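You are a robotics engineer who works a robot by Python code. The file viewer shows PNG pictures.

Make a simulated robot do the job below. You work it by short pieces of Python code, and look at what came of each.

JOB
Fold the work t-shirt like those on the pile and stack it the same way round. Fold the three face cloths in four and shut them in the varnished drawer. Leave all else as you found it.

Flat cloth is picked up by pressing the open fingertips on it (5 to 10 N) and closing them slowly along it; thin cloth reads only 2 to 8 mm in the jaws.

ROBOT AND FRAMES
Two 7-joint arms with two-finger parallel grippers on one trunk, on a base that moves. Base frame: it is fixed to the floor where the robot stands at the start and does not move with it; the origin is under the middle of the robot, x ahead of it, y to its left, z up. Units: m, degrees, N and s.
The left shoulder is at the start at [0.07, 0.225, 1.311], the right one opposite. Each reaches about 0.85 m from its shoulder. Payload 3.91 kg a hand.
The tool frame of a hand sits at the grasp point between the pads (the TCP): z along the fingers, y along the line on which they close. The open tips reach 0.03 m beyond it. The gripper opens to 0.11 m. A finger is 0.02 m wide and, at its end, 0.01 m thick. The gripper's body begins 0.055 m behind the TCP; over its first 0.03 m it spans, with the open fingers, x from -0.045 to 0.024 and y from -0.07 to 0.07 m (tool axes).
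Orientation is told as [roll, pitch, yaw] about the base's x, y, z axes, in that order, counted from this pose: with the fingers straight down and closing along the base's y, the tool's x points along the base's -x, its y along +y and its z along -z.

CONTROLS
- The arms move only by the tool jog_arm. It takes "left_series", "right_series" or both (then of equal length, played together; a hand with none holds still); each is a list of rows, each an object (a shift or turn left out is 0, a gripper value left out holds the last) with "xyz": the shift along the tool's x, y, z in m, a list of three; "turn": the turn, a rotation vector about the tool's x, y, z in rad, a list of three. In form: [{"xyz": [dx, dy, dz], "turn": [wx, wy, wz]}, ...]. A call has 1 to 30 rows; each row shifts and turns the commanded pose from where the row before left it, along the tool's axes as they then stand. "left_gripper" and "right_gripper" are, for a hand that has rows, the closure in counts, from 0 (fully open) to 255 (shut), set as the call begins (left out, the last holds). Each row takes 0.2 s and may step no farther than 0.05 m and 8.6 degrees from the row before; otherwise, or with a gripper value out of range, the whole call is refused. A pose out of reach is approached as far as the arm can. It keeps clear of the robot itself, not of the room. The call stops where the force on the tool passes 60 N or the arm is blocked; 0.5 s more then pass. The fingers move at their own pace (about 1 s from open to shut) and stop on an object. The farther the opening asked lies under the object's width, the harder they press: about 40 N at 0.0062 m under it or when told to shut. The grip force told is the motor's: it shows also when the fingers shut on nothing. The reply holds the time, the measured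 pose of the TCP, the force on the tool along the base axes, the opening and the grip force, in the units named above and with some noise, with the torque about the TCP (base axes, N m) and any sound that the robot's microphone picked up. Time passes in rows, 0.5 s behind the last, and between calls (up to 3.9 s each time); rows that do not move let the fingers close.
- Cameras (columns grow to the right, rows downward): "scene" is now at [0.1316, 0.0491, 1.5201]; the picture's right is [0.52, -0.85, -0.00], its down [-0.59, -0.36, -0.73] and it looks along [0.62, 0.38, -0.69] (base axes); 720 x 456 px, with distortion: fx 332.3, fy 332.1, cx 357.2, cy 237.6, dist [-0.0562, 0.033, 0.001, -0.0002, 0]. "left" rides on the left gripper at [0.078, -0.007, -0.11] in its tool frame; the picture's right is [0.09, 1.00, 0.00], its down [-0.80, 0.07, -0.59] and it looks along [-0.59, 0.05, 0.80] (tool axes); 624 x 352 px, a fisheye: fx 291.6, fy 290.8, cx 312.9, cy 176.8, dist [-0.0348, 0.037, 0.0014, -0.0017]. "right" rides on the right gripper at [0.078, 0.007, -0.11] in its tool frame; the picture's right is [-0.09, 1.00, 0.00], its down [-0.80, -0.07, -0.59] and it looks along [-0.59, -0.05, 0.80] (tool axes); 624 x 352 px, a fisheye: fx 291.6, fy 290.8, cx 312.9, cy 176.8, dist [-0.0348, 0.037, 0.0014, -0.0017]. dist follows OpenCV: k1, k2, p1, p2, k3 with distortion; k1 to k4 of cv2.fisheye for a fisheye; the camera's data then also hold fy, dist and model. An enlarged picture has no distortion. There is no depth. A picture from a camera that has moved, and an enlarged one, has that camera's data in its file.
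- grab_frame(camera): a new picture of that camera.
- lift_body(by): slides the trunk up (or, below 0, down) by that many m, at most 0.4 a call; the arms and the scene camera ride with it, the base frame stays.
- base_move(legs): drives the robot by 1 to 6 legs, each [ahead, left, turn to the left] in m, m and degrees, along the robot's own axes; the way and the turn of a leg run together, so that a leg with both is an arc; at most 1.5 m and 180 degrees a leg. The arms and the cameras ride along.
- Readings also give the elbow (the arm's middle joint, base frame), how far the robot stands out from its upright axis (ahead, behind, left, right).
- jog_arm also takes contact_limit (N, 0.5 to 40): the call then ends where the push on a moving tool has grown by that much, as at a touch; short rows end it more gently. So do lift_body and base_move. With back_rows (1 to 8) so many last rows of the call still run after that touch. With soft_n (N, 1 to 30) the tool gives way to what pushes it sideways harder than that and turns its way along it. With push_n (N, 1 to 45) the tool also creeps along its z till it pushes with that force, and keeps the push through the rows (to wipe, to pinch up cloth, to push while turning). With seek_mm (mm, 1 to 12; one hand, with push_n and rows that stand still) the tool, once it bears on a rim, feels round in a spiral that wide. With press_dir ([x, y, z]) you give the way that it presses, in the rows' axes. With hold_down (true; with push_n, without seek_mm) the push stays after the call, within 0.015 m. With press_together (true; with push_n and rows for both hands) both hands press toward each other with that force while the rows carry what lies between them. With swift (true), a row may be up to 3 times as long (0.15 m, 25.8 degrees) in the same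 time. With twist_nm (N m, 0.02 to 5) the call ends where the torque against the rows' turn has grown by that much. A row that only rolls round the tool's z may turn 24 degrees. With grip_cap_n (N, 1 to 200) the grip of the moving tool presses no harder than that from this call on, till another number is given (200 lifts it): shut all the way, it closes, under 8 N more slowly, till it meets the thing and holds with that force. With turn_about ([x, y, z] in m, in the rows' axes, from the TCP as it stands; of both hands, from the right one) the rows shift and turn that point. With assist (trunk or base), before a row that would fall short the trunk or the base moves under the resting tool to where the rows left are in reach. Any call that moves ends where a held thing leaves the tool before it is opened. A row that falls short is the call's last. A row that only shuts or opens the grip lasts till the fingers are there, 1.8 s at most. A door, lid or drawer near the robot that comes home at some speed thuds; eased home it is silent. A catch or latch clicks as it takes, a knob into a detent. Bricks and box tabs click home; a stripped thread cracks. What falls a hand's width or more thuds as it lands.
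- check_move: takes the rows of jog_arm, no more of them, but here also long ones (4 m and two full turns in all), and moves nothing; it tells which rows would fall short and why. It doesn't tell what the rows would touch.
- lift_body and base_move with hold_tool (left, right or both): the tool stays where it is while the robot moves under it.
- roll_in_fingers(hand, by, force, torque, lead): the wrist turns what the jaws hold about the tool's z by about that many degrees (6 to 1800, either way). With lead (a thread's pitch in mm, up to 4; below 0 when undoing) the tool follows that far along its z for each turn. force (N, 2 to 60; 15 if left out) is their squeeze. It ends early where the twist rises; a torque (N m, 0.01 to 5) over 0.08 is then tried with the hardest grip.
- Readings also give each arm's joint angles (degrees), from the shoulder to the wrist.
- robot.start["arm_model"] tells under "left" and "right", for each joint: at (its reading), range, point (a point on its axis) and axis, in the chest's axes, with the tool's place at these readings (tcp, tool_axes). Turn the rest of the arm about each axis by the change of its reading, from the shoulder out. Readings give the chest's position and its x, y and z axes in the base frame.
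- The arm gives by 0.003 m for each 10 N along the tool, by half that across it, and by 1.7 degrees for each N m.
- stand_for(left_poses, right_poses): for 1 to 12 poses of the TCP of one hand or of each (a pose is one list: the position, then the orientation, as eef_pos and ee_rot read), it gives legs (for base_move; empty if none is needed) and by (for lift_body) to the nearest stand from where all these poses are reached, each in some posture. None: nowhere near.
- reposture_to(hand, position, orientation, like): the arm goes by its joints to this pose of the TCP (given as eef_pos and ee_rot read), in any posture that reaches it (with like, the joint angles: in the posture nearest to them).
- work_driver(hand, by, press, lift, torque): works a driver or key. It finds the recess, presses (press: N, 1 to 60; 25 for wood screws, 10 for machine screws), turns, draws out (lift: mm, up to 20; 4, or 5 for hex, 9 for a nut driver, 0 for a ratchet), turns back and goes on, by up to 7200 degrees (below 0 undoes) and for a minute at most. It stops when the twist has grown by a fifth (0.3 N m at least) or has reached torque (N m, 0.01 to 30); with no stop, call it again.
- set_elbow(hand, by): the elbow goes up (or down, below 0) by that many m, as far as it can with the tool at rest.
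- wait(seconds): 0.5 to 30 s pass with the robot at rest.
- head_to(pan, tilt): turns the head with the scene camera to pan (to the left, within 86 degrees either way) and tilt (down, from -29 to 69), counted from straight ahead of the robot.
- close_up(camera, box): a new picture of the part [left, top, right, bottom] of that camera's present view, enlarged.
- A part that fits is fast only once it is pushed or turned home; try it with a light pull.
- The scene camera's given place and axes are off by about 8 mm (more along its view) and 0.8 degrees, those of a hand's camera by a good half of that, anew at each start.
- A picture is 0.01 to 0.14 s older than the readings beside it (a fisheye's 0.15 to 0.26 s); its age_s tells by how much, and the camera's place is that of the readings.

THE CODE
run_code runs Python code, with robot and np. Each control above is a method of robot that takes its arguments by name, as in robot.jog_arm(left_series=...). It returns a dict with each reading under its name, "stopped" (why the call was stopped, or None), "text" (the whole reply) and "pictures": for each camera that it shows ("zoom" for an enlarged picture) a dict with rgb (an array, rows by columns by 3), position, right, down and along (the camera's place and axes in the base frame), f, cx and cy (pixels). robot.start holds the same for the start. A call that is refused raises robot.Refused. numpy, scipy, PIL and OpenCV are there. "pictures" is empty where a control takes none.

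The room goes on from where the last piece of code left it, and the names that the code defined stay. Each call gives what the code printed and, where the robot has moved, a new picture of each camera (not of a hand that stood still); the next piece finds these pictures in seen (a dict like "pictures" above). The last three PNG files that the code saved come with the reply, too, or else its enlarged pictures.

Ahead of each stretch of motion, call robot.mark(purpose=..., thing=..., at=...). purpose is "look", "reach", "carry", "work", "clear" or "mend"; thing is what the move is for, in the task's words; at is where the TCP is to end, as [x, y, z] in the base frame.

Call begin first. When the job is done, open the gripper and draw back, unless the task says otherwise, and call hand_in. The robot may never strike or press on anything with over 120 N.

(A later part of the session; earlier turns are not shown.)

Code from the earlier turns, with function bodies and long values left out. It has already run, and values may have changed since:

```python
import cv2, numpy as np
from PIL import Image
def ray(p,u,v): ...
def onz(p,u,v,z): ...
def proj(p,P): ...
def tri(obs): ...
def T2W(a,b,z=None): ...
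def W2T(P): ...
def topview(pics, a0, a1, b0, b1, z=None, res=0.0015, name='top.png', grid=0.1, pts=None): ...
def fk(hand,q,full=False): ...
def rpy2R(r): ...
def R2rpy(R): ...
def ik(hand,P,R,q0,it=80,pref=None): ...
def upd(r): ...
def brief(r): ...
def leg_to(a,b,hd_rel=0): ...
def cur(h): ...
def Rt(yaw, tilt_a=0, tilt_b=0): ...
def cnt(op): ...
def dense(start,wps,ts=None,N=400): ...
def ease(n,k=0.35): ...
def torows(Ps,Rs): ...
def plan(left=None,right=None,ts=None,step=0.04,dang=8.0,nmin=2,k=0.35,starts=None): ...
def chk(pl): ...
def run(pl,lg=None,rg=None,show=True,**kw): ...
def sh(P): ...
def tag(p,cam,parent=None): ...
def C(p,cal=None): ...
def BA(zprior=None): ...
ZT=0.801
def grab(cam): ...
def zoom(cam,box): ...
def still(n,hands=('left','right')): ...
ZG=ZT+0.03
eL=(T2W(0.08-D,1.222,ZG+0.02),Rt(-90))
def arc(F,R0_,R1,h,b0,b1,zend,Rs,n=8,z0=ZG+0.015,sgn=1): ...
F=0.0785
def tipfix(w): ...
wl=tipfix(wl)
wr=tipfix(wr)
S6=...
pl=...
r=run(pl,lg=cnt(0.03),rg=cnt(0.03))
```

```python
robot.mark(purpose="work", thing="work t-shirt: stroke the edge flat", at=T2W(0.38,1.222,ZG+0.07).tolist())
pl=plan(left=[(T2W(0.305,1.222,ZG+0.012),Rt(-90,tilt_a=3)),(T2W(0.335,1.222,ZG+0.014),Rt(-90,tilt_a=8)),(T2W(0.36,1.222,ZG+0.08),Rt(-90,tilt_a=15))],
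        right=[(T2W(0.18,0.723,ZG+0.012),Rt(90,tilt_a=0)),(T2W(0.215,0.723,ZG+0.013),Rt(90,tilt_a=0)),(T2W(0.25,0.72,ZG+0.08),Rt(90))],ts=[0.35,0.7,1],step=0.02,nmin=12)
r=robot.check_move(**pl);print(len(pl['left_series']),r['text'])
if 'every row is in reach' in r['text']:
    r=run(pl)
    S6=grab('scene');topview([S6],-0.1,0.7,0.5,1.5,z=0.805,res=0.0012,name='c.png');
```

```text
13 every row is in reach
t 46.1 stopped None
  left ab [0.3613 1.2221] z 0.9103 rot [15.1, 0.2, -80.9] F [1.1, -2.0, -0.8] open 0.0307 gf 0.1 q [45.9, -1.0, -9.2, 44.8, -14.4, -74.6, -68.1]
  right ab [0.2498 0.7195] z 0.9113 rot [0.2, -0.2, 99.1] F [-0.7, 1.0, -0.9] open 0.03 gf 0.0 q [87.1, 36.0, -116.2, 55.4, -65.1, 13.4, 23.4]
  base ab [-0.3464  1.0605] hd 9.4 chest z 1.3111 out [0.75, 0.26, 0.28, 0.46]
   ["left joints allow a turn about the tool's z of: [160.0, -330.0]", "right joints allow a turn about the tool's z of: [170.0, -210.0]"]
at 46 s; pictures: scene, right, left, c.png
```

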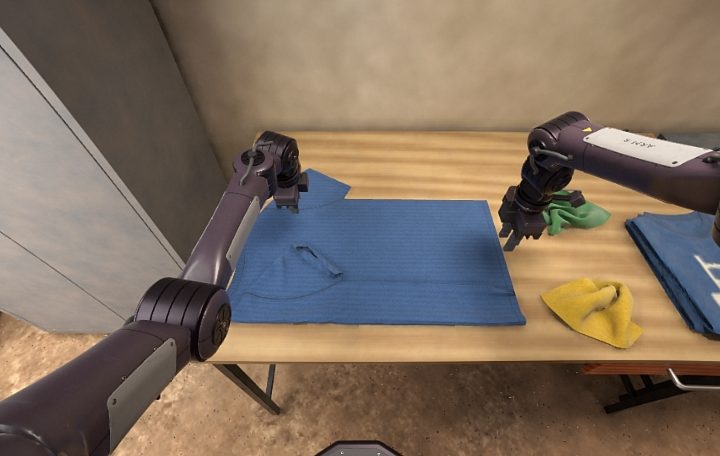

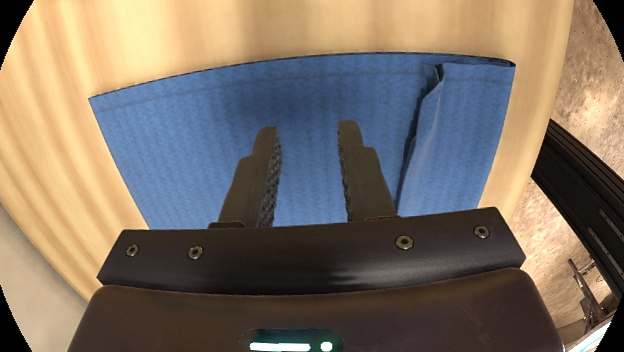

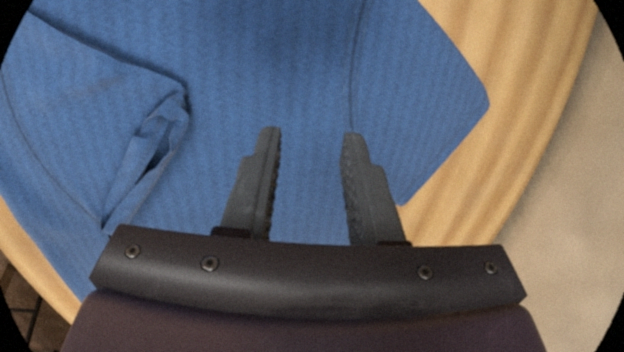

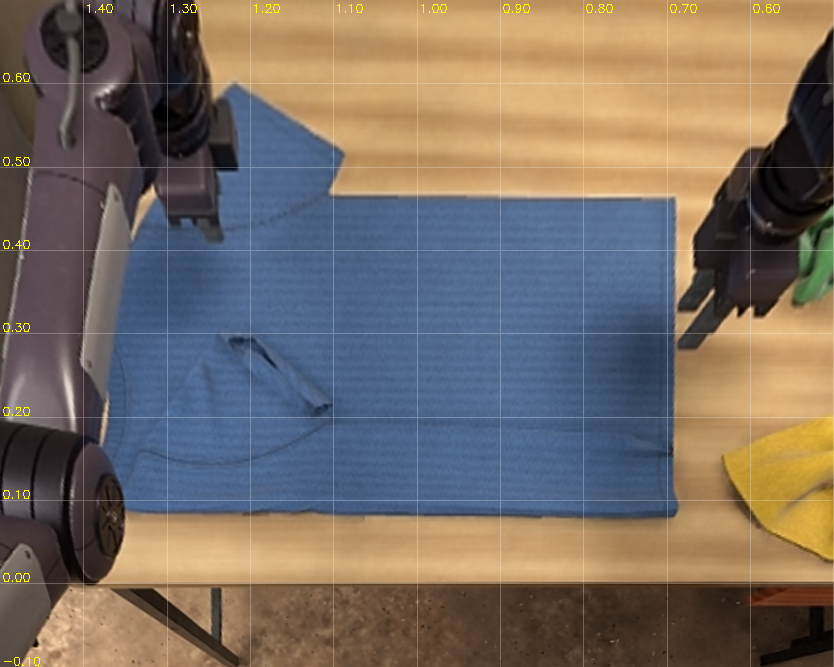

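```python
zl=zoom('left',[70,40,250,250]);zr=zoom('right',[380,30,540,190]);zs=zoom('scene',[240,220,400,320])
```

```text
at 46 s; pictures: 067_zoom.png, 069_zoom.png, 071_zoom.png
```

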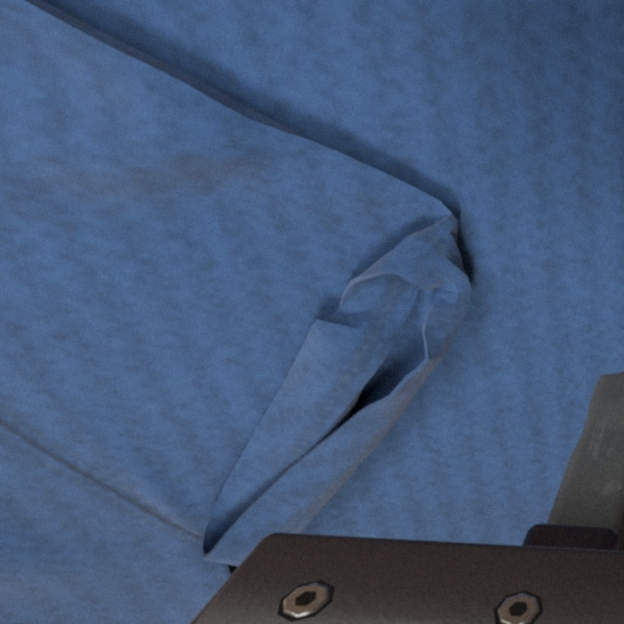

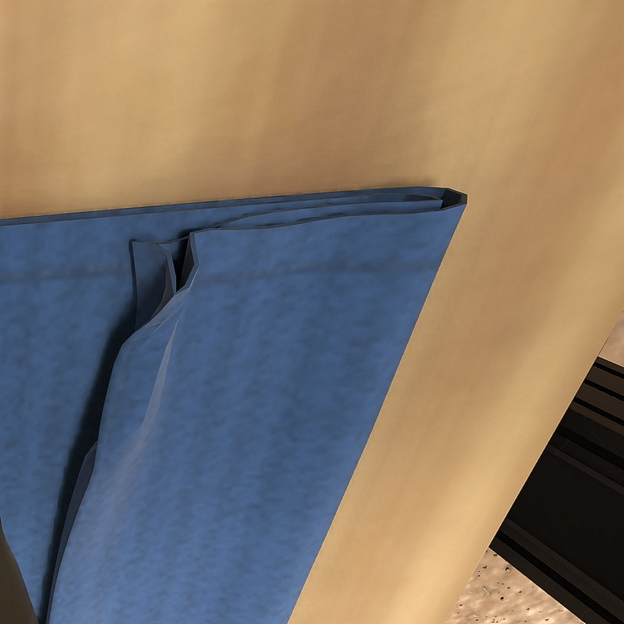

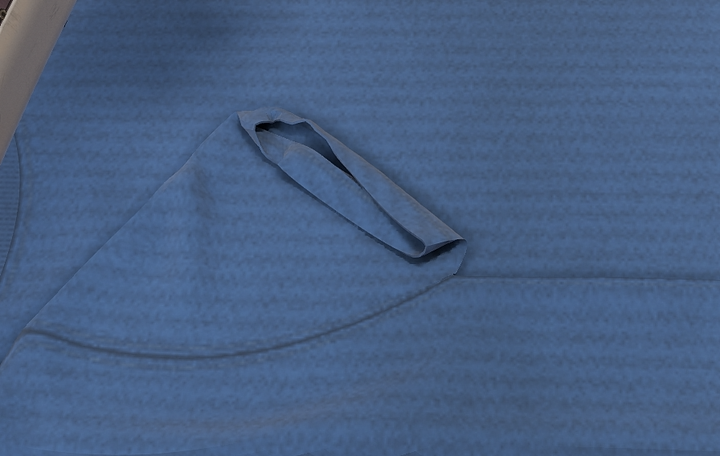

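```python
robot.mark(purpose="work", thing="work t-shirt: smooth the cuff and hem", at=T2W(0.32,1.14,ZG+0.008).tolist())
nrm=np.array([0.82,-0.58]);c0=np.array([0.257,1.178])
wl=[(T2W(*(c0-0.05*nrm),ZG+0.04),Rt(-40)),(T2W(*(c0-0.045*nrm),ZG+0.008),Rt(-35)),(T2W(*(c0+0.0*nrm),ZG+0.007),Rt(-35)),(T2W(*(c0+0.045*nrm),ZG+0.007),Rt(-35)),(T2W(0.34,1.19,ZG+0.075),Rt(-70,tilt_a=8))]
wr=[(T2W(0.12,0.715,ZG+0.04),Rt(90)),(T2W(0.115,0.715,ZG+0.008),Rt(90)),(T2W(0.165,0.715,ZG+0.007),Rt(90)),(T2W(0.22,0.715,ZG+0.007),Rt(90)),(T2W(0.21,0.715,ZG+0.075),Rt(90))]
pl=plan(left=wl,right=wr,ts=[0.3,0.44,0.62,0.8,1],step=0.03,nmin=26,k=0.2)
r=robot.check_move(**pl);print(len(pl['left_series']),r['text'])
if 'every row is in reach' in r['text']:
    r=run(pl,lg=cnt(0.04))
    S6=grab('scene');topview([S6],-0.1,0.7,0.5,1.5,z=0.805,res=0.0012,name='c.png');
```

```text
26 every row is in reach
t 51.8 stopped None
  left ab [0.3396 1.1903] z 0.9065 rot [7.1, -2.7, -61.4] F [1.6, -0.7, -1.1] open 0.0396 gf 0.0 q [47.7, -4.6, -8.4, 41.2, -13.7, -80.9, -47.8]
  right ab [0.2099 0.7154] z 0.9054 rot [-0.2, 0.3, 98.6] F [-0.6, 0.1, -1.2] open 0.03 gf 0.0 q [87.6, 44.7, -115.1, 69.5, -63.9, 6.9, 27.8]
  base ab [-0.3465  1.0606] hd 9.4 chest z 1.3113 out [0.74, 0.26, 0.28, 0.5]
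   ["left joints allow a turn about the tool's z of: [170.0, -290.0]", "right joints allow a turn about the tool's z of: [160.0, -210.0]"]
at 52 s; pictures: scene, right, left, c.png
```

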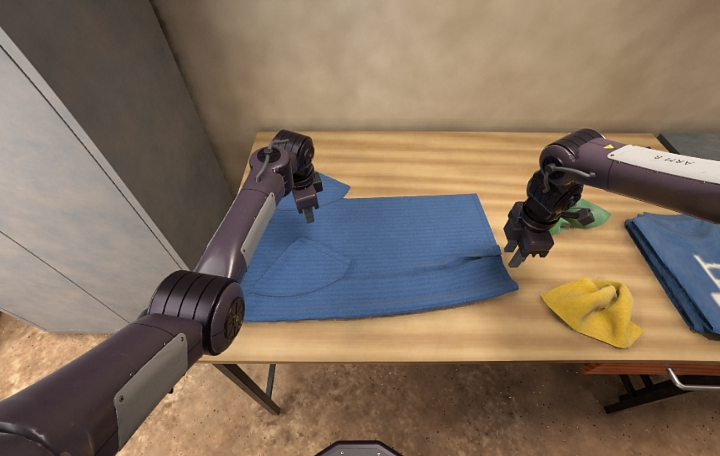

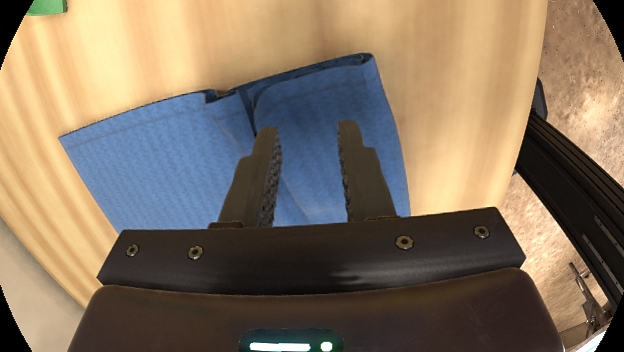

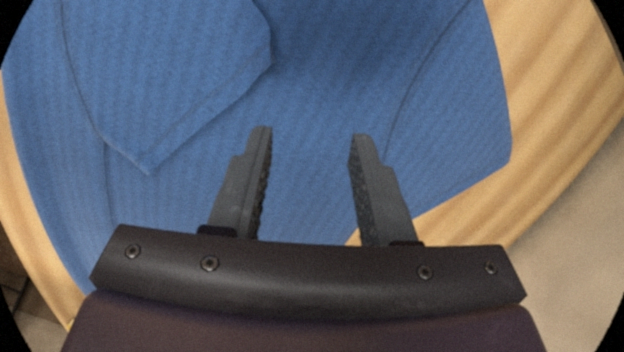

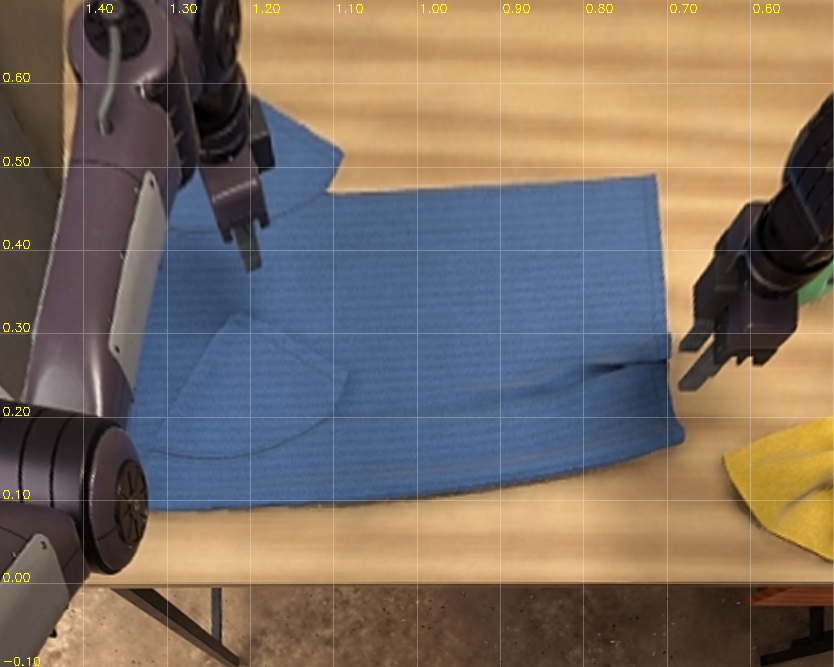

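```python
zr=zoom('right',[150,20,430,220]);zs=zoom('scene',[380,180,540,320]);HR6=grab('right')
topview([HR6],0.05,0.55,0.6,1.0,z=0.806,res=0.0007,name='c.png',grid=0.05);Image.fromarray(zr['rgb']).save('a.png');Image.fromarray(zs['rgb']).save('b.png')
```

```text
at 52 s; pictures: c.png, a.png, b.png
```

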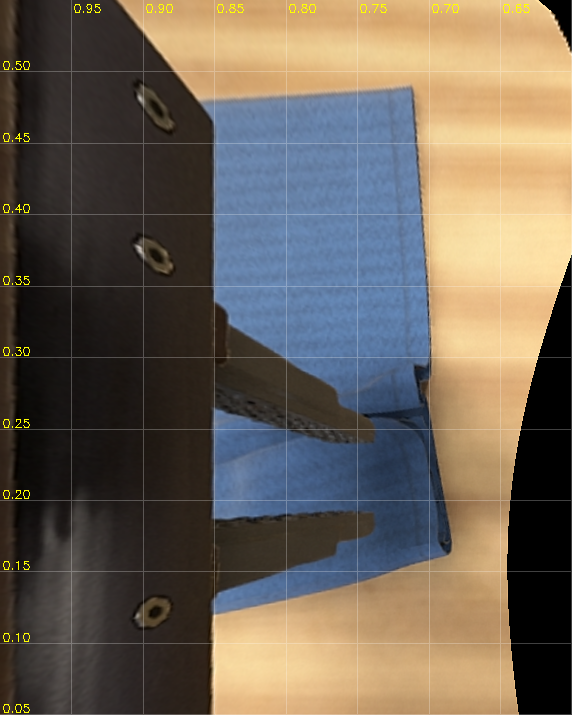

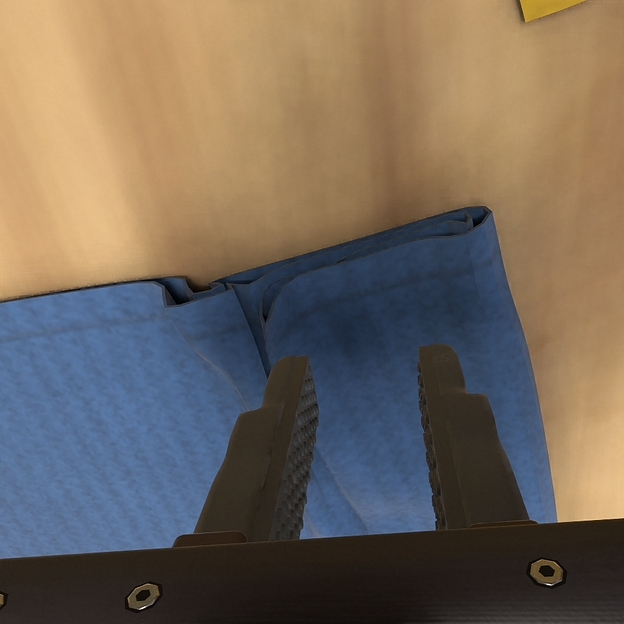

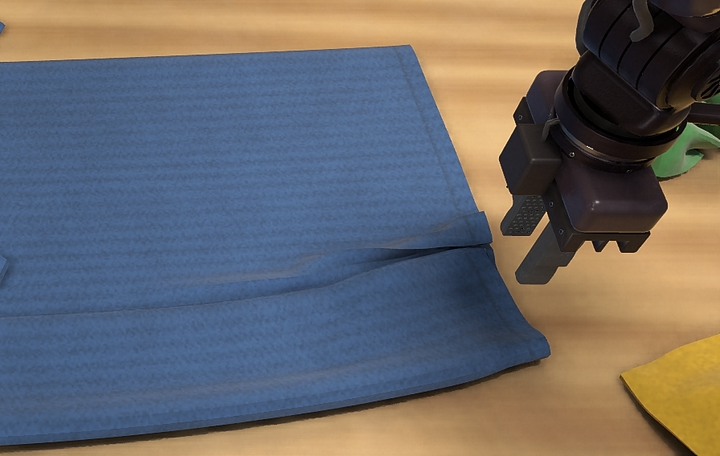

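```python
robot.mark(purpose="mend", thing="work t-shirt: draw the hem corner back", at=T2W(0.115,0.715,ZG+0.003).tolist())
r=run(plan(right=[(T2W(0.198,0.715,ZG+0.02),Rt(90)),(T2W(0.198,0.715,ZG+0.0025),Rt(90))],step=0.025,k=0.7))
r=run(plan(right=[(T2W(0.155,0.711,ZG+0.0025),Rt(86)),(T2W(0.113,0.712,ZG+0.0025),Rt(82))],step=0.014))
S6=grab('scene');topview([S6],-0.1,0.7,0.5,1.5,z=0.805,res=0.0012,name='c.png');
```

```text
t 53.3 stopped None
  left ab [0.3391 1.1907] z 0.9064 rot [7.2, -2.7, -61.2] F [1.2, -0.8, -1.0] open 0.0396 gf 0.1 q [47.7, -4.6, -8.5, 41.2, -13.5, -80.8, -47.7]
  right ab [0.1982 0.715 ] z 0.8354 rot [0.1, -0.4, 99.0] F [-1.7, 1.2, 4.5] open 0.03 gf 0.0 q [79.7, 41.3, -117.6, 63.3, -55.2, 7.7, 26.9]
  base ab [-0.3465  1.0606] hd 9.4 chest z 1.3115 out [0.74, 0.26, 0.28, 0.49]
   ["right joints allow a turn about the tool's z of: [170.0, -210.0]"]
t 55.5 stopped None
  left ab [0.3395 1.1905] z 0.9064 rot [7.2, -2.7, -61.2] F [1.0, -0.8, -1.0] open 0.0396 gf 0.0 q [47.8, -4.6, -8.5, 41.0, -13.5, -80.8, -47.8]
  right ab [0.1148 0.7123] z 0.8347 rot [-0.5, 0.0, 91.2] F [2.6, 2.7, 8.1] open 0.03 gf 0.0 q [78.4, 56.4, -115.1, 86.1, -54.3, -4.6, 38.1]
  base ab [-0.3464  1.0605] hd 9.4 chest z 1.3114 out [0.74, 0.26, 0.28, 0.54]
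   ["right joints allow a turn about the tool's z of: [140.0, -220.0]"]
at 56 s; pictures: scene, right, c.png
```

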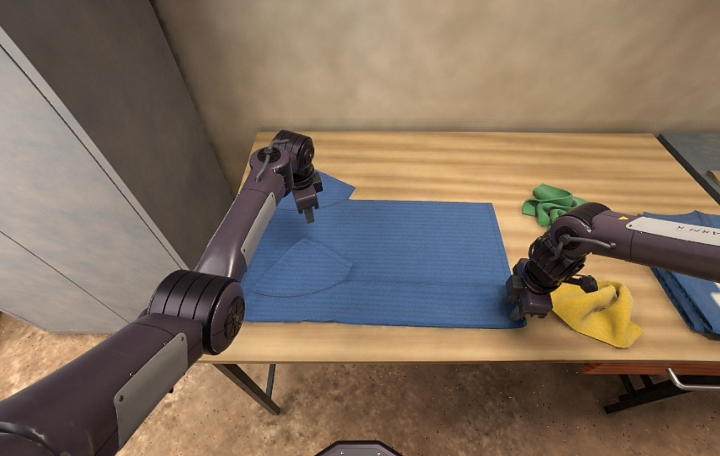

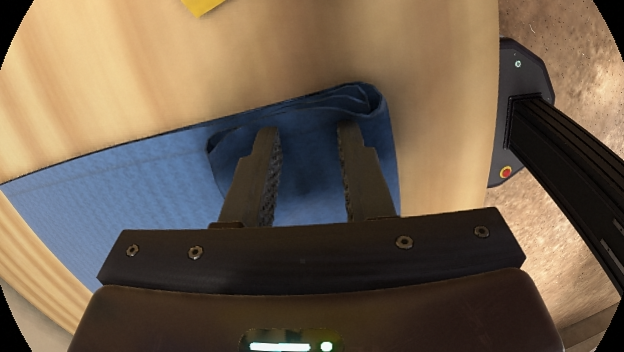

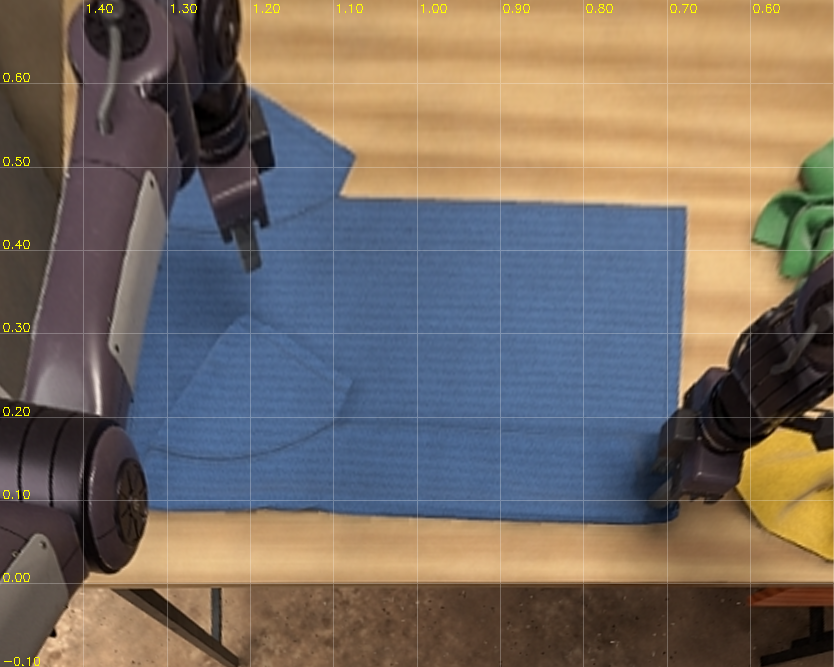

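```python
robot.mark(purpose="reach", thing="work t-shirt: far sleeve and hem corner", at=T2W(0.565,1.21,ZG).tolist())
pl=plan(left=[(T2W(0.32,1.23,ZG+0.08),Rt(-75,tilt_a=4)),(T2W(0.297,1.29,ZG+0.085),Rt(-90))],right=[(T2W(0.116,0.714,ZG+0.035),Rt(83)),(T2W(0.16,0.785,ZG+0.085),Rt(90))],ts=[0.45,1],step=0.03)
chk(pl)
r=run(pl,lg=cnt(0.033),rg=cnt(0.033),show=False)
L=leg_to(-0.08,0.98);print(L)
r=robot.base_move(legs=[L]);brief(r)
S7=grab('scene');HL7=grab('left');HR7=grab('right')
topview([S7],0.0,0.7,0.6,1.45,z=0.805,res=0.0012,name='a.png');
topview([HL7],0.45,0.7,1.05,1.35,z=0.805,res=0.0006,name='b.png',grid=0.05);
topview([HR7],0.3,0.55,0.6,0.9,z=0.805,res=0.0006,name='c.png',grid=0.05);
```

```text
7 rows: every row is in reach
[0.266125522219413, -0.08145606259024148, -0.4199999999999993]
t 61.0 stopped None
  left ab [0.5633 1.2057] z 0.9163 rot [0.1, -0.1, -81.3] F [1.3, -0.7, -1.1] open 0.0337 gf 0.1 q [42.3, 1.4, 5.4, 52.0, -32.0, -94.6, -63.6]
  right ab [0.4233 0.7011] z 0.9125 rot [0.3, 0.1, 98.8] F [-1.2, 1.5, 0.8] open 0.033 gf 0.1 q [87.9, 47.5, -112.0, 87.7, -66.5, -0.6, 40.9]
  base ab [-0.0795  0.9816] hd 9.2 chest z 1.3098 out [0.7, 0.26, 0.33, 0.51]
at 61 s; pictures: scene, right, left, a.png, b.png, c.png
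```

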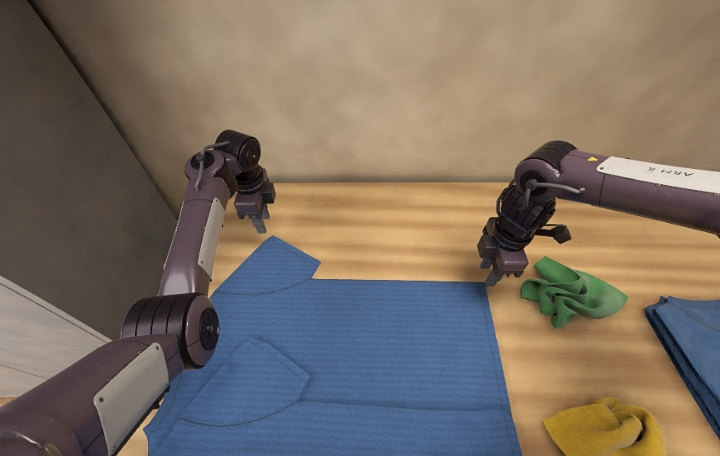

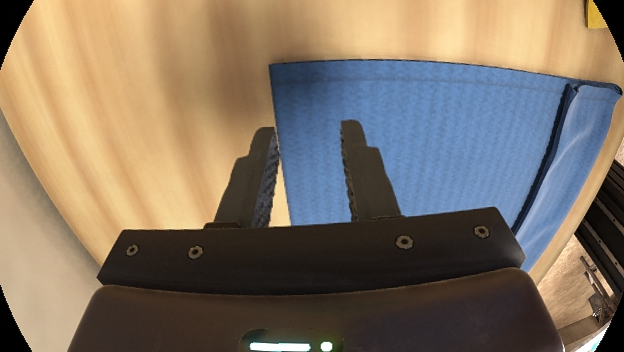

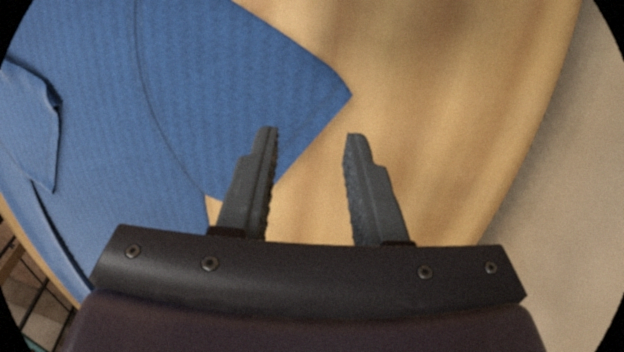

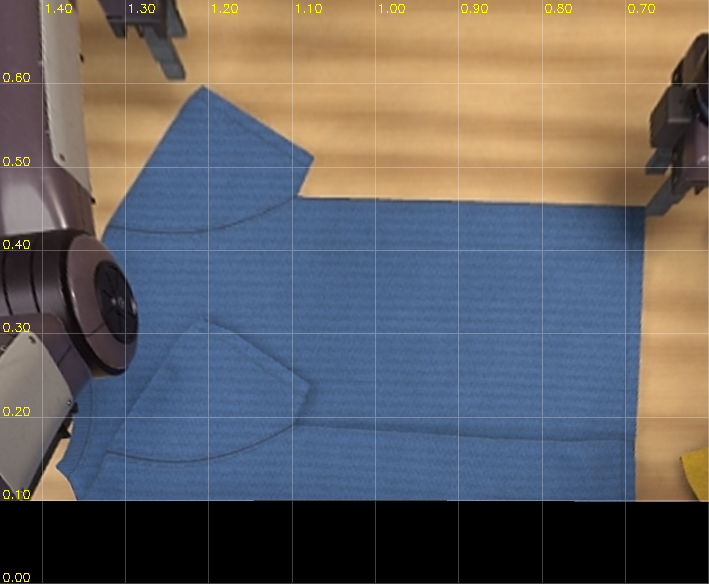

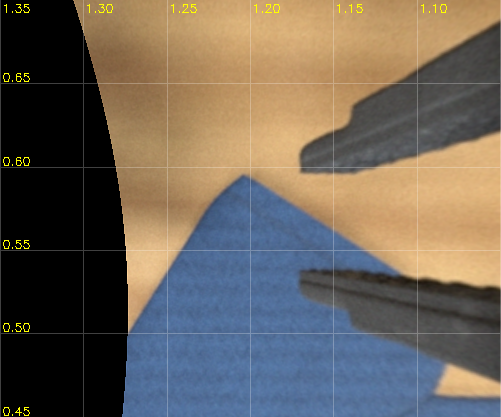

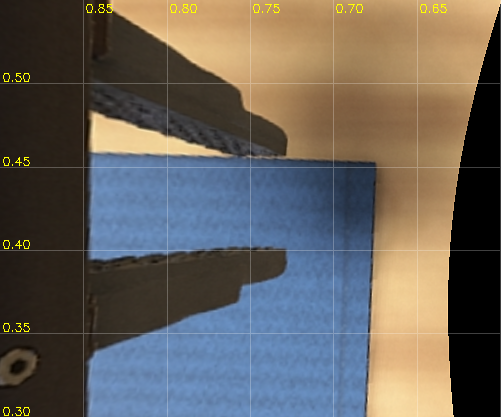

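```python
gL=(0.568,1.203);gR=(0.4315,0.700)
pl=plan(left=[(T2W(*gL,ZG+0.03),Rt(-90)),(T2W(*gL,ZG+0.005),Rt(-90))],right=[(T2W(*gR,ZG+0.03),Rt(88)),(T2W(*gR,ZG+0.005),Rt(88))],step=0.03,k=0.7)
chk(pl)
r=run(pl,show=False)
robot.mark(purpose="work", thing="work t-shirt: pinch the far side", at=T2W(*gL,ZG).tolist())
r=run(still(5),push_n=7)
r=run(still(10),lg=255,rg=255,push_n=7,grip_cap_n=7)
S7=grab('scene');topview([S7],0.05,0.7,0.6,1.45,z=0.805,res=0.001,name='a.png',grid=0.05);
zl=zoom('left',[230,70,400,200]);zr=zoom('right',[230,70,400,200]);Image.fromarray(np.hstack([zl['rgb'],zr['rgb']])).save('b.png')
```

```text
4 rows: every row is in reach
t 63.7 stopped None
  left ab [0.5694 1.2035] z 0.8325 rot [0.0, 0.0, -81.0] F [-0.3, -1.0, 7.0] open 0.0337 gf 0.0 q [48.0, 3.8, -4.2, 29.4, -24.0, -75.8, -66.9]
  right ab [0.4312 0.7001] z 0.8325 rot [0.0, 0.0, 97.2] F [0.0, 0.2, 7.7] open 0.0327 gf 0.1 q [77.9, 41.1, -113.1, 75.3, -57.5, -1.5, 37.7]
  base ab [-0.0795  0.9815] hd 9.2 chest z 1.31 out [0.71, 0.26, 0.32, 0.49]
   ["left joints allow a turn about the tool's z of: [120.0, -300.0]", "right joints allow a turn about the tool's z of: [150.0, -220.0]"]
t 68.7 stopped None
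  left ab [0.5697 1.2033] z 0.8325 rot [0.1, 0.1, -81.0] F [-0.5, 0.4, 7.8] open 0.0046 gf 8.8 q [48.3, 3.8, -4.5, 28.8, -23.9, -75.5, -66.9]
  right ab [0.4309 0.7   ] z 0.8326 rot [0.2, -0.2, 97.1] F [-2.6, 0.7, 6.7] open 0.002 gf 15.1 q [77.7, 41.1, -112.8, 74.9, -57.7, -1.2, 37.6]
  base ab [-0.0795  0.9816] hd 9.2 chest z 1.3099 out [0.71, 0.26, 0.32, 0.48]
   ["left joints allow a turn about the tool's z of: [120.0, -300.0]", "right joints allow a turn about the tool's z of: [150.0, -220.0]"]
at 69 s; pictures: scene, right, left, a.png, b.png
```

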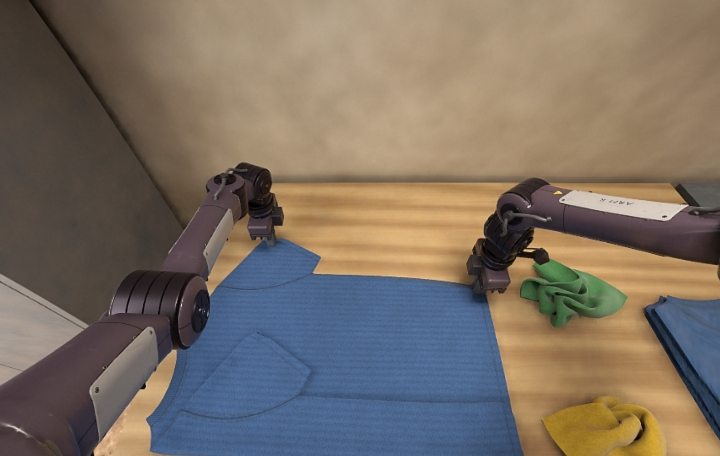

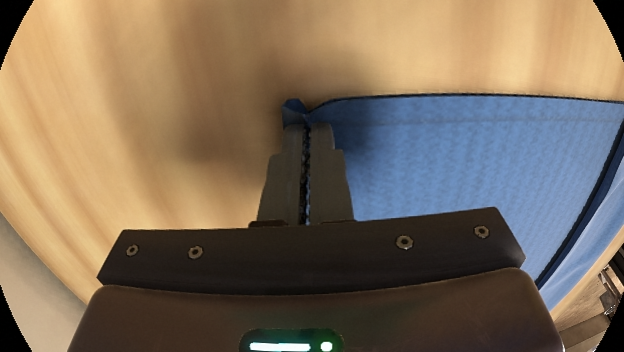

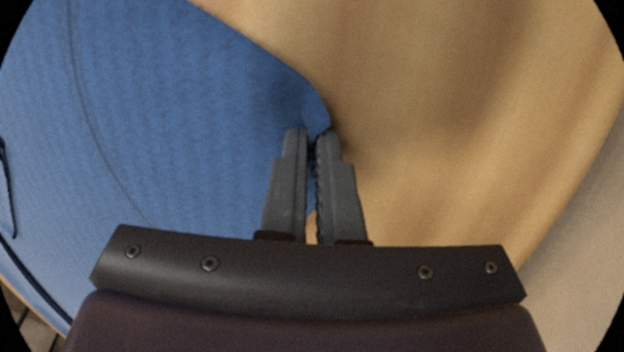

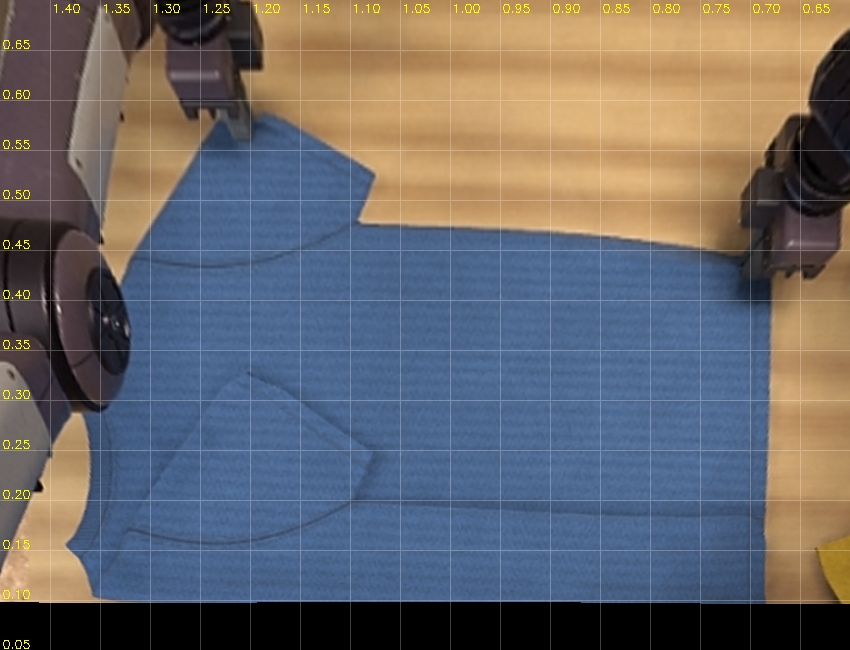

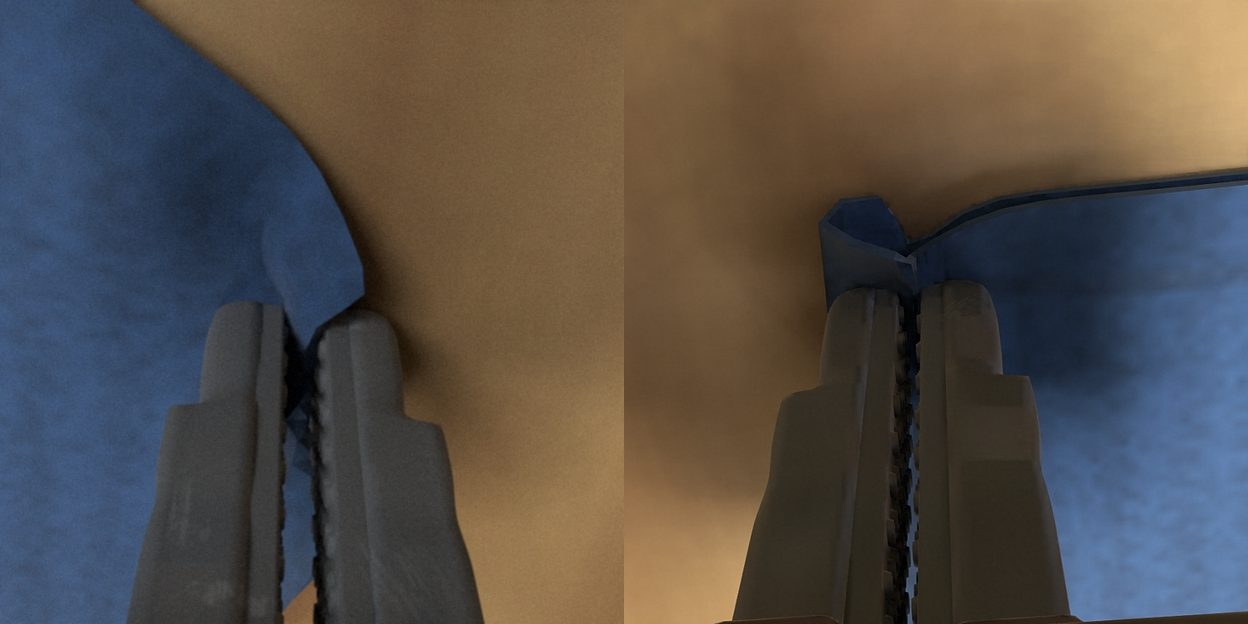

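```python
wl=tipfix(arc(0.378,0.191,0.189,0.105,1.203,1.212,ZG+0.019,lambda t:Rt(-90,tilt_a=42*t**0.8),z0=ZG+0.004,sgn=-1))
wr=tipfix(arc(0.362,0.069,0.067,0.042,0.700,0.703,ZG+0.015,lambda t:Rt(88,tilt_a=42*t),z0=ZG+0.004,sgn=-1))
pl=plan(left=wl,right=wr,ts=np.arange(1,9)/8,step=0.035,k=0.5)
pl={k:[dict(xyz=[0,0,0])]*2+v for k,v in pl.items()}
r=robot.check_move(**pl);print(len(pl['left_series']),r['text'])
if 'every row is in reach' in r['text']:
    robot.mark(purpose="work", thing="work t-shirt: fold the far side in", at=wl[-1][0].tolist())
    r=run(pl,lg=255,rg=255,grip_cap_n=25)
    S7=grab('scene');topview([S7],0.05,0.7,0.6,1.45,z=0.805,res=0.001,name='a.png',grid=0.05);
```

```text
29 every row is in reach
t 75.6 stopped None
  left ab [0.1671 1.2112] z 0.8384 rot [42.0, -0.1, -80.9] F [1.5, -0.9, -3.3] open 0.0036 gf 22.8 q [-59.3, 35.5, -18.5, 126.4, 27.0, -23.5, -69.9]
  right ab [0.2749 0.7036] z 0.8356 rot [-42.0, -1.3, 97.5] F [-2.0, 0.1, 3.8] open 0.0017 gf 24.5 q [49.2, 71.5, -124.0, 118.2, 35.3, -43.0, -12.2]
  base ab [-0.0795  0.9816] hd 9.2 chest z 1.3105 out [0.38, 0.26, 0.47, 0.58]
   ["left joints allow a turn about the tool's z of: [110.0, -200.0]", "right joints allow a turn about the tool's z of: [190.0, -160.0]"]
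at 76 s; pictures: scene, right, left, a.png
```

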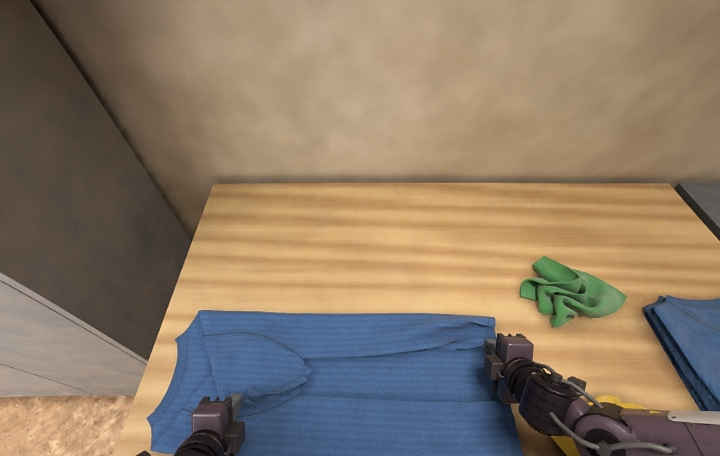

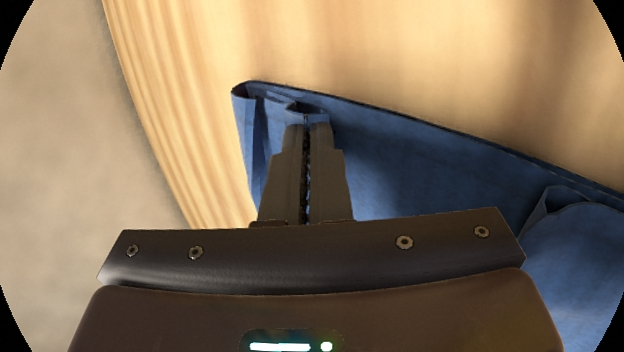

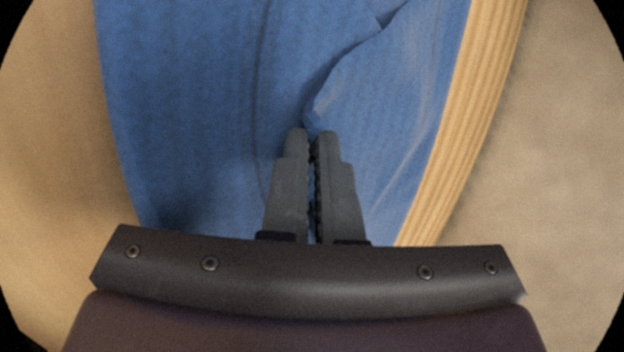

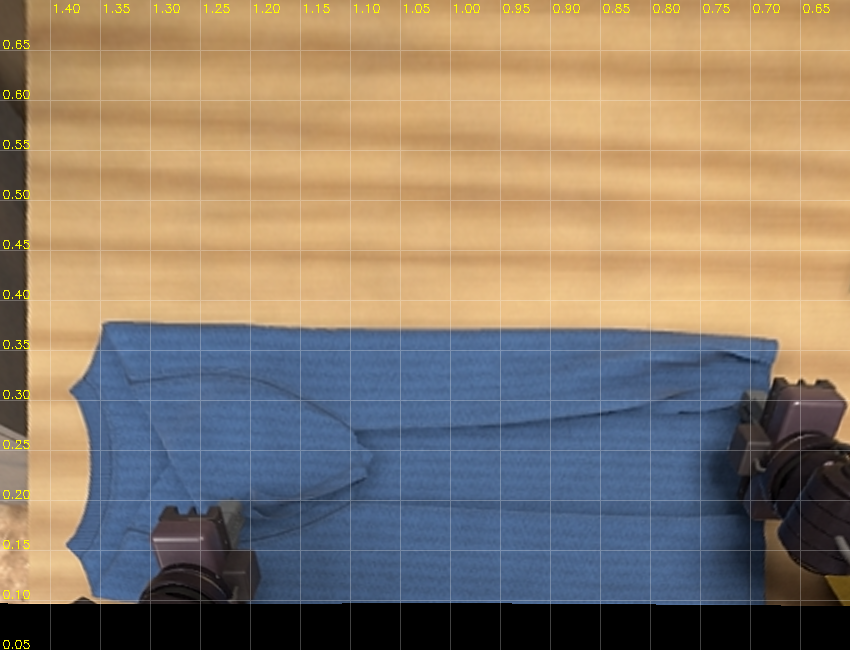

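```python
zr=zoom('right',[210,60,380,200]);zs=zoom('scene',[380,290,530,385])
```

```text
at 76 s; pictures: 107_zoom.png, 109_zoom.png
```

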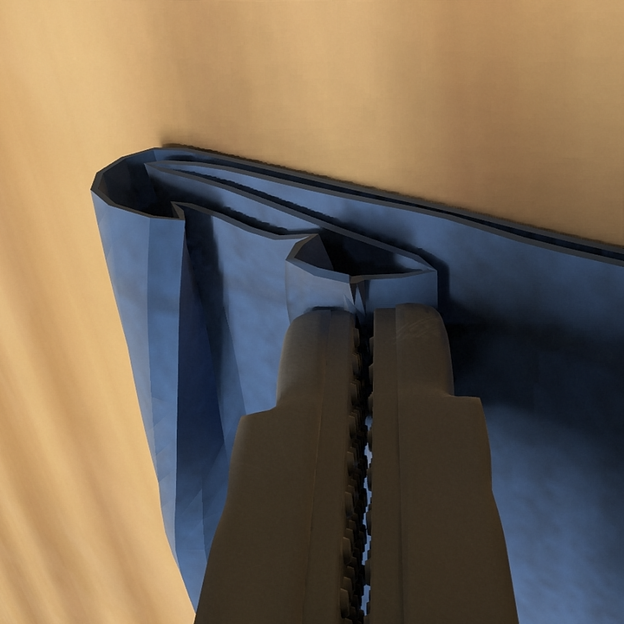

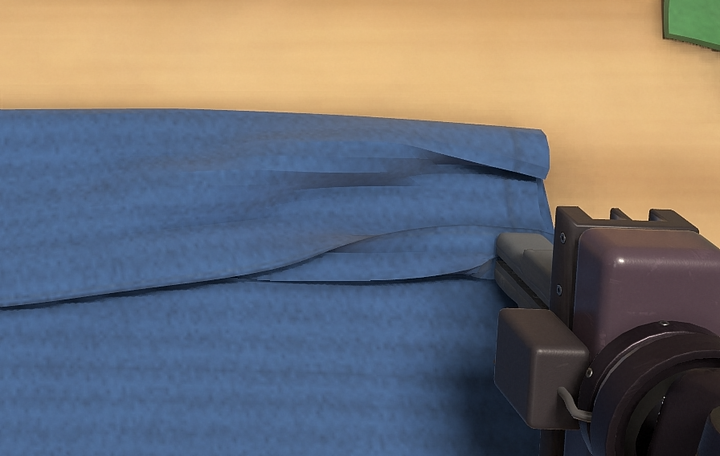

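```python
robot.mark(purpose="clear", thing="work t-shirt", at=T2W(0.14,1.21,ZG+0.08).tolist())
wl=tipfix([(T2W(0.186,1.212,ZG+0.018),Rt(-90,tilt_a=20)),(T2W(0.176,1.212,ZG+0.015),Rt(-90,tilt_a=0)),(T2W(0.135,1.212,ZG+0.015),Rt(-90)),(T2W(0.125,1.212,ZG+0.08),Rt(-90))])
wr=tipfix([(T2W(0.292,0.703,ZG+0.015),Rt(88,tilt_a=20)),(T2W(0.283,0.703,ZG+0.012),Rt(88,tilt_a=0)),(T2W(0.235,0.703,ZG+0.012),Rt(88)),(T2W(0.225,0.703,ZG+0.08),Rt(88))])
pl=plan(left=wl,right=wr,ts=[0.22,0.44,0.75,1],step=0.025,nmin=16,k=0.2)
r=robot.check_move(**pl);print(len(pl['left_series']),r['text'])
if 'every row is in reach' in r['text']:
    r=run(pl,lg=cnt(0.022),rg=cnt(0.022))
    S7=grab('scene');topview([S7],0.05,0.7,0.6,1.45,z=0.805,res=0.001,name='a.png',grid=0.05);
```

```text
16 every row is in reach
t 82.4 stopped None
  left ab [0.1248 1.2121] z 0.9112 rot [-0.3, -0.1, -81.0] F [2.3, -0.5, 0.1] open 0.0224 gf 0.1 q [47.2, 74.9, -87.7, 141.8, -71.9, -36.7, 60.2]
  right ab [0.2246 0.7033] z 0.9108 rot [-0.4, 0.2, 96.7] F [-0.9, 1.6, -0.9] open 0.0218 gf 0.0 q [71.0, 74.6, -101.2, 127.8, -68.7, -22.2, 52.1]
  base ab [-0.0795  0.9816] hd 9.2 chest z 1.3099 out [0.38, 0.26, 0.57, 0.58]
   ["left joints allow a turn about the tool's z of: [230.0, -110.0]", "right joints allow a turn about the tool's z of: [120.0, -220.0]"]
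at 82 s; pictures: scene, right, left, a.png
```

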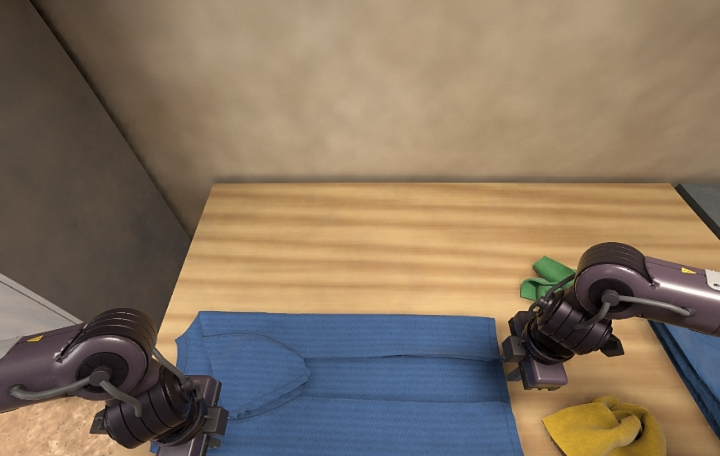

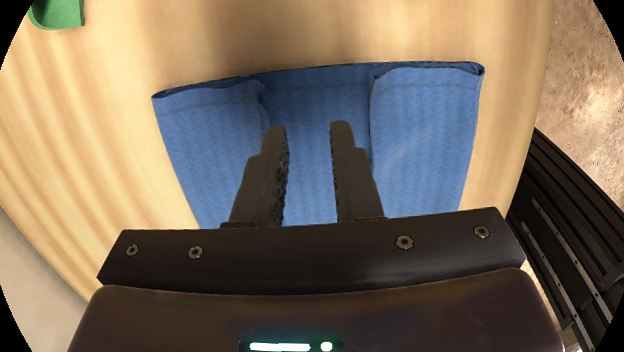

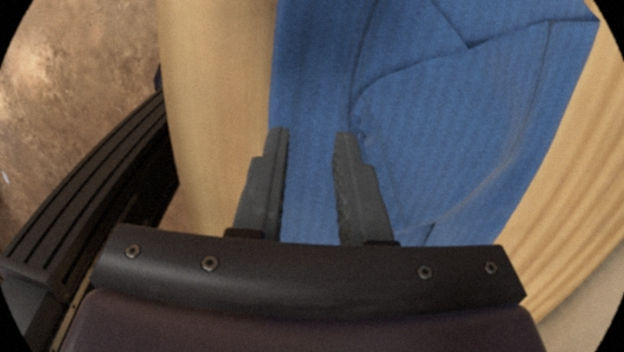

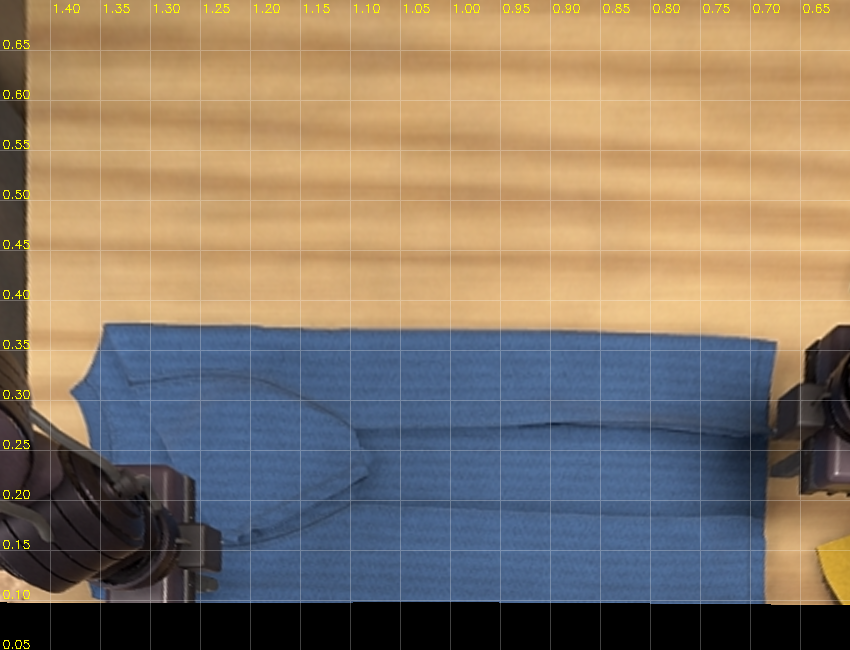

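```python
robot.mark(purpose="reach", thing="work t-shirt: hem corners", at=T2W(0.335,0.705,ZG).tolist())
r=upd(robot.base_move(legs=[leg_to(-0.24,0.80)]))
pl=plan(left=[(T2W(0.2,0.9,ZG+0.09),Rt(-45)),(T2W(0.335,0.703,ZG+0.06),Rt(-2))],right=[(T2W(0.08,0.62,ZG+0.085),Rt(45)),(T2W(0.107,0.712,ZG+0.06),Rt(-2))],ts=[0.5,1],step=0.045)
r=robot.check_move(**pl);print(len(pl['left_series']),r['text'])
if 'every row is in reach' in r['text']:
    r=run(pl,lg=cnt(0.042),rg=cnt(0.042))
    S7=grab('scene');HL7=grab('left');HR7=grab('right')
    topview([S7],0.0,0.5,0.6,1.45,z=0.807,res=0.001,name='a.png',grid=0.05);
    topview([HL7],0.2,0.45,0.6,0.85,z=0.808,res=0.0005,name='b.png',grid=0.05);
    topview([HR7],0.0,0.25,0.6,0.85,z=0.808,res=0.0005,name='c.png',grid=0.05);
```

```text
16 left hand would fall short: row 15, 16 (row 15: the arm would meet the robot's body; short by 0.019 m and 3.0 degrees; no clear posture reaches the last pose from here; it does with the base 0.1 m ahead and 0.0 to the left; it does with the tool turned by [2.0, -15.0, 0.0] degrees about the base axes; with assist the robot looks for a place from which the rows are in reach)
at 85 s; pictures: scene, right, left
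```

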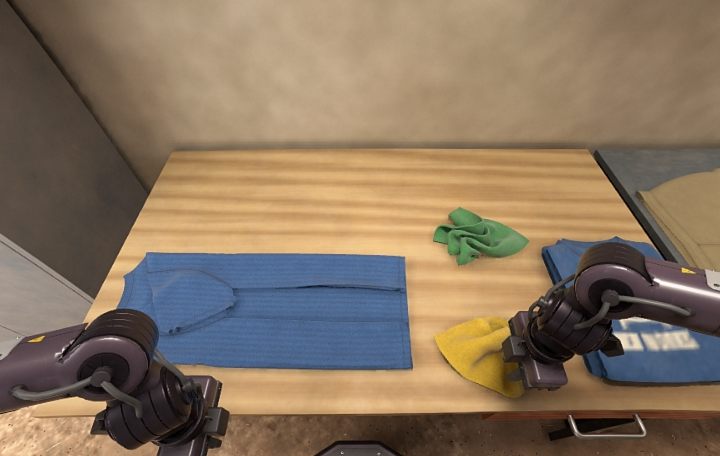

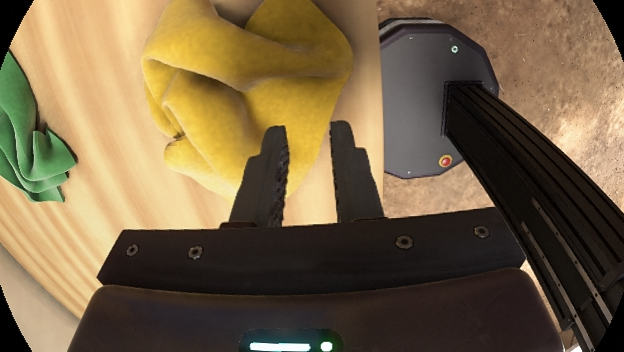

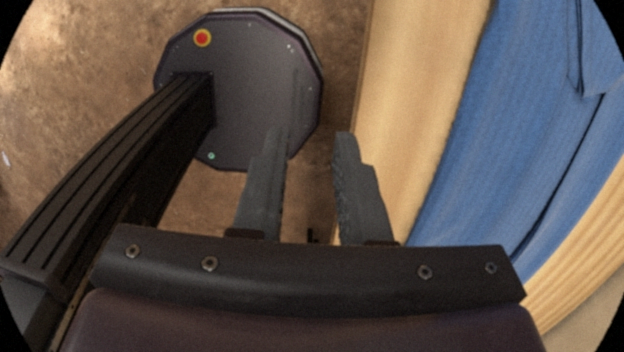

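```python
upd(robot.wait(seconds=0.5)) if False else None
def tp(a,b,h,R): # pose with the fingertips h above the table
    return (T2W(a,b,ZT+h)-R@np.array([0,0,0.03]),R)
RL=Rt(-2,tilt_a=22);RRt=Rt(-2)
pl=plan(left=[(T2W(0.2,0.9,ZG+0.09),Rt(-45,tilt_a=10)),tp(0.335,0.703,0.06,RL)],right=[(T2W(0.08,0.62,ZG+0.085),Rt(45)),tp(0.107,0.712,0.06,RRt)],ts=[0.5,1],step=0.045)
full={'left_series':pl['left_series']+plan(left=[tp(0.335,0.703,0.0,RL)],starts={'left':tp(0.335,0.703,0.06,RL)},step=0.05,nmin=3)['left_series'],'right_series':pl['right_series']+plan(right=[tp(0.107,0.712,0.0,RRt)],starts={'right':tp(0.107,0.712,0.06,RRt)},step=0.05,nmin=3)['right_series']}
r=robot.check_move(**full);print(len(pl['left_series']),r['text'])
S7=grab('scene');topview([S7],0.0,0.5,0.6,1.45,z=0.807,res=0.001,name='a.png',grid=0.05);
if 'every row is in reach' in r['text']:
    r=run(pl,lg=cnt(0.042),rg=cnt(0.042))
    HL7=grab('left');HR7=grab('right')
    topview([HL7],0.2,0.45,0.6,0.85,z=0.808,res=0.0005,name='b.png',grid=0.05);
    topview([HR7],0.0,0.25,0.6,0.85,z=0.808,res=0.0005,name='c.png',grid=0.05);
```

```text
16 every row is in reach
t 89.0 stopped None
  left ab [0.3245 0.7038] z 0.8898 rot [0.9, -22.0, 6.8] F [0.9, -0.2, -2.1] open 0.0416 gf 0.1 q [69.4, -7.7, -92.6, 50.7, -62.6, -34.0, 139.0]
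  right ab [0.1073 0.7118] z 0.8912 rot [-0.1, -0.1, 7.2] F [-0.3, 0.5, 1.5] open 0.0419 gf 0.0 q [72.8, 30.8, -102.0, 110.7, -75.5, -21.5, 170.6]
  base ab [-0.2423  0.7984] hd 9.0 chest z 1.31 out [0.59, 0.26, 0.28, 0.43]
   ["left joints allow a turn about the tool's z of: [90.0, -130.0]", "right joints allow a turn about the tool's z of: [0.0, -360.0]"]
at 89 s; pictures: scene, right, left, a.png, b.png, c.png
```

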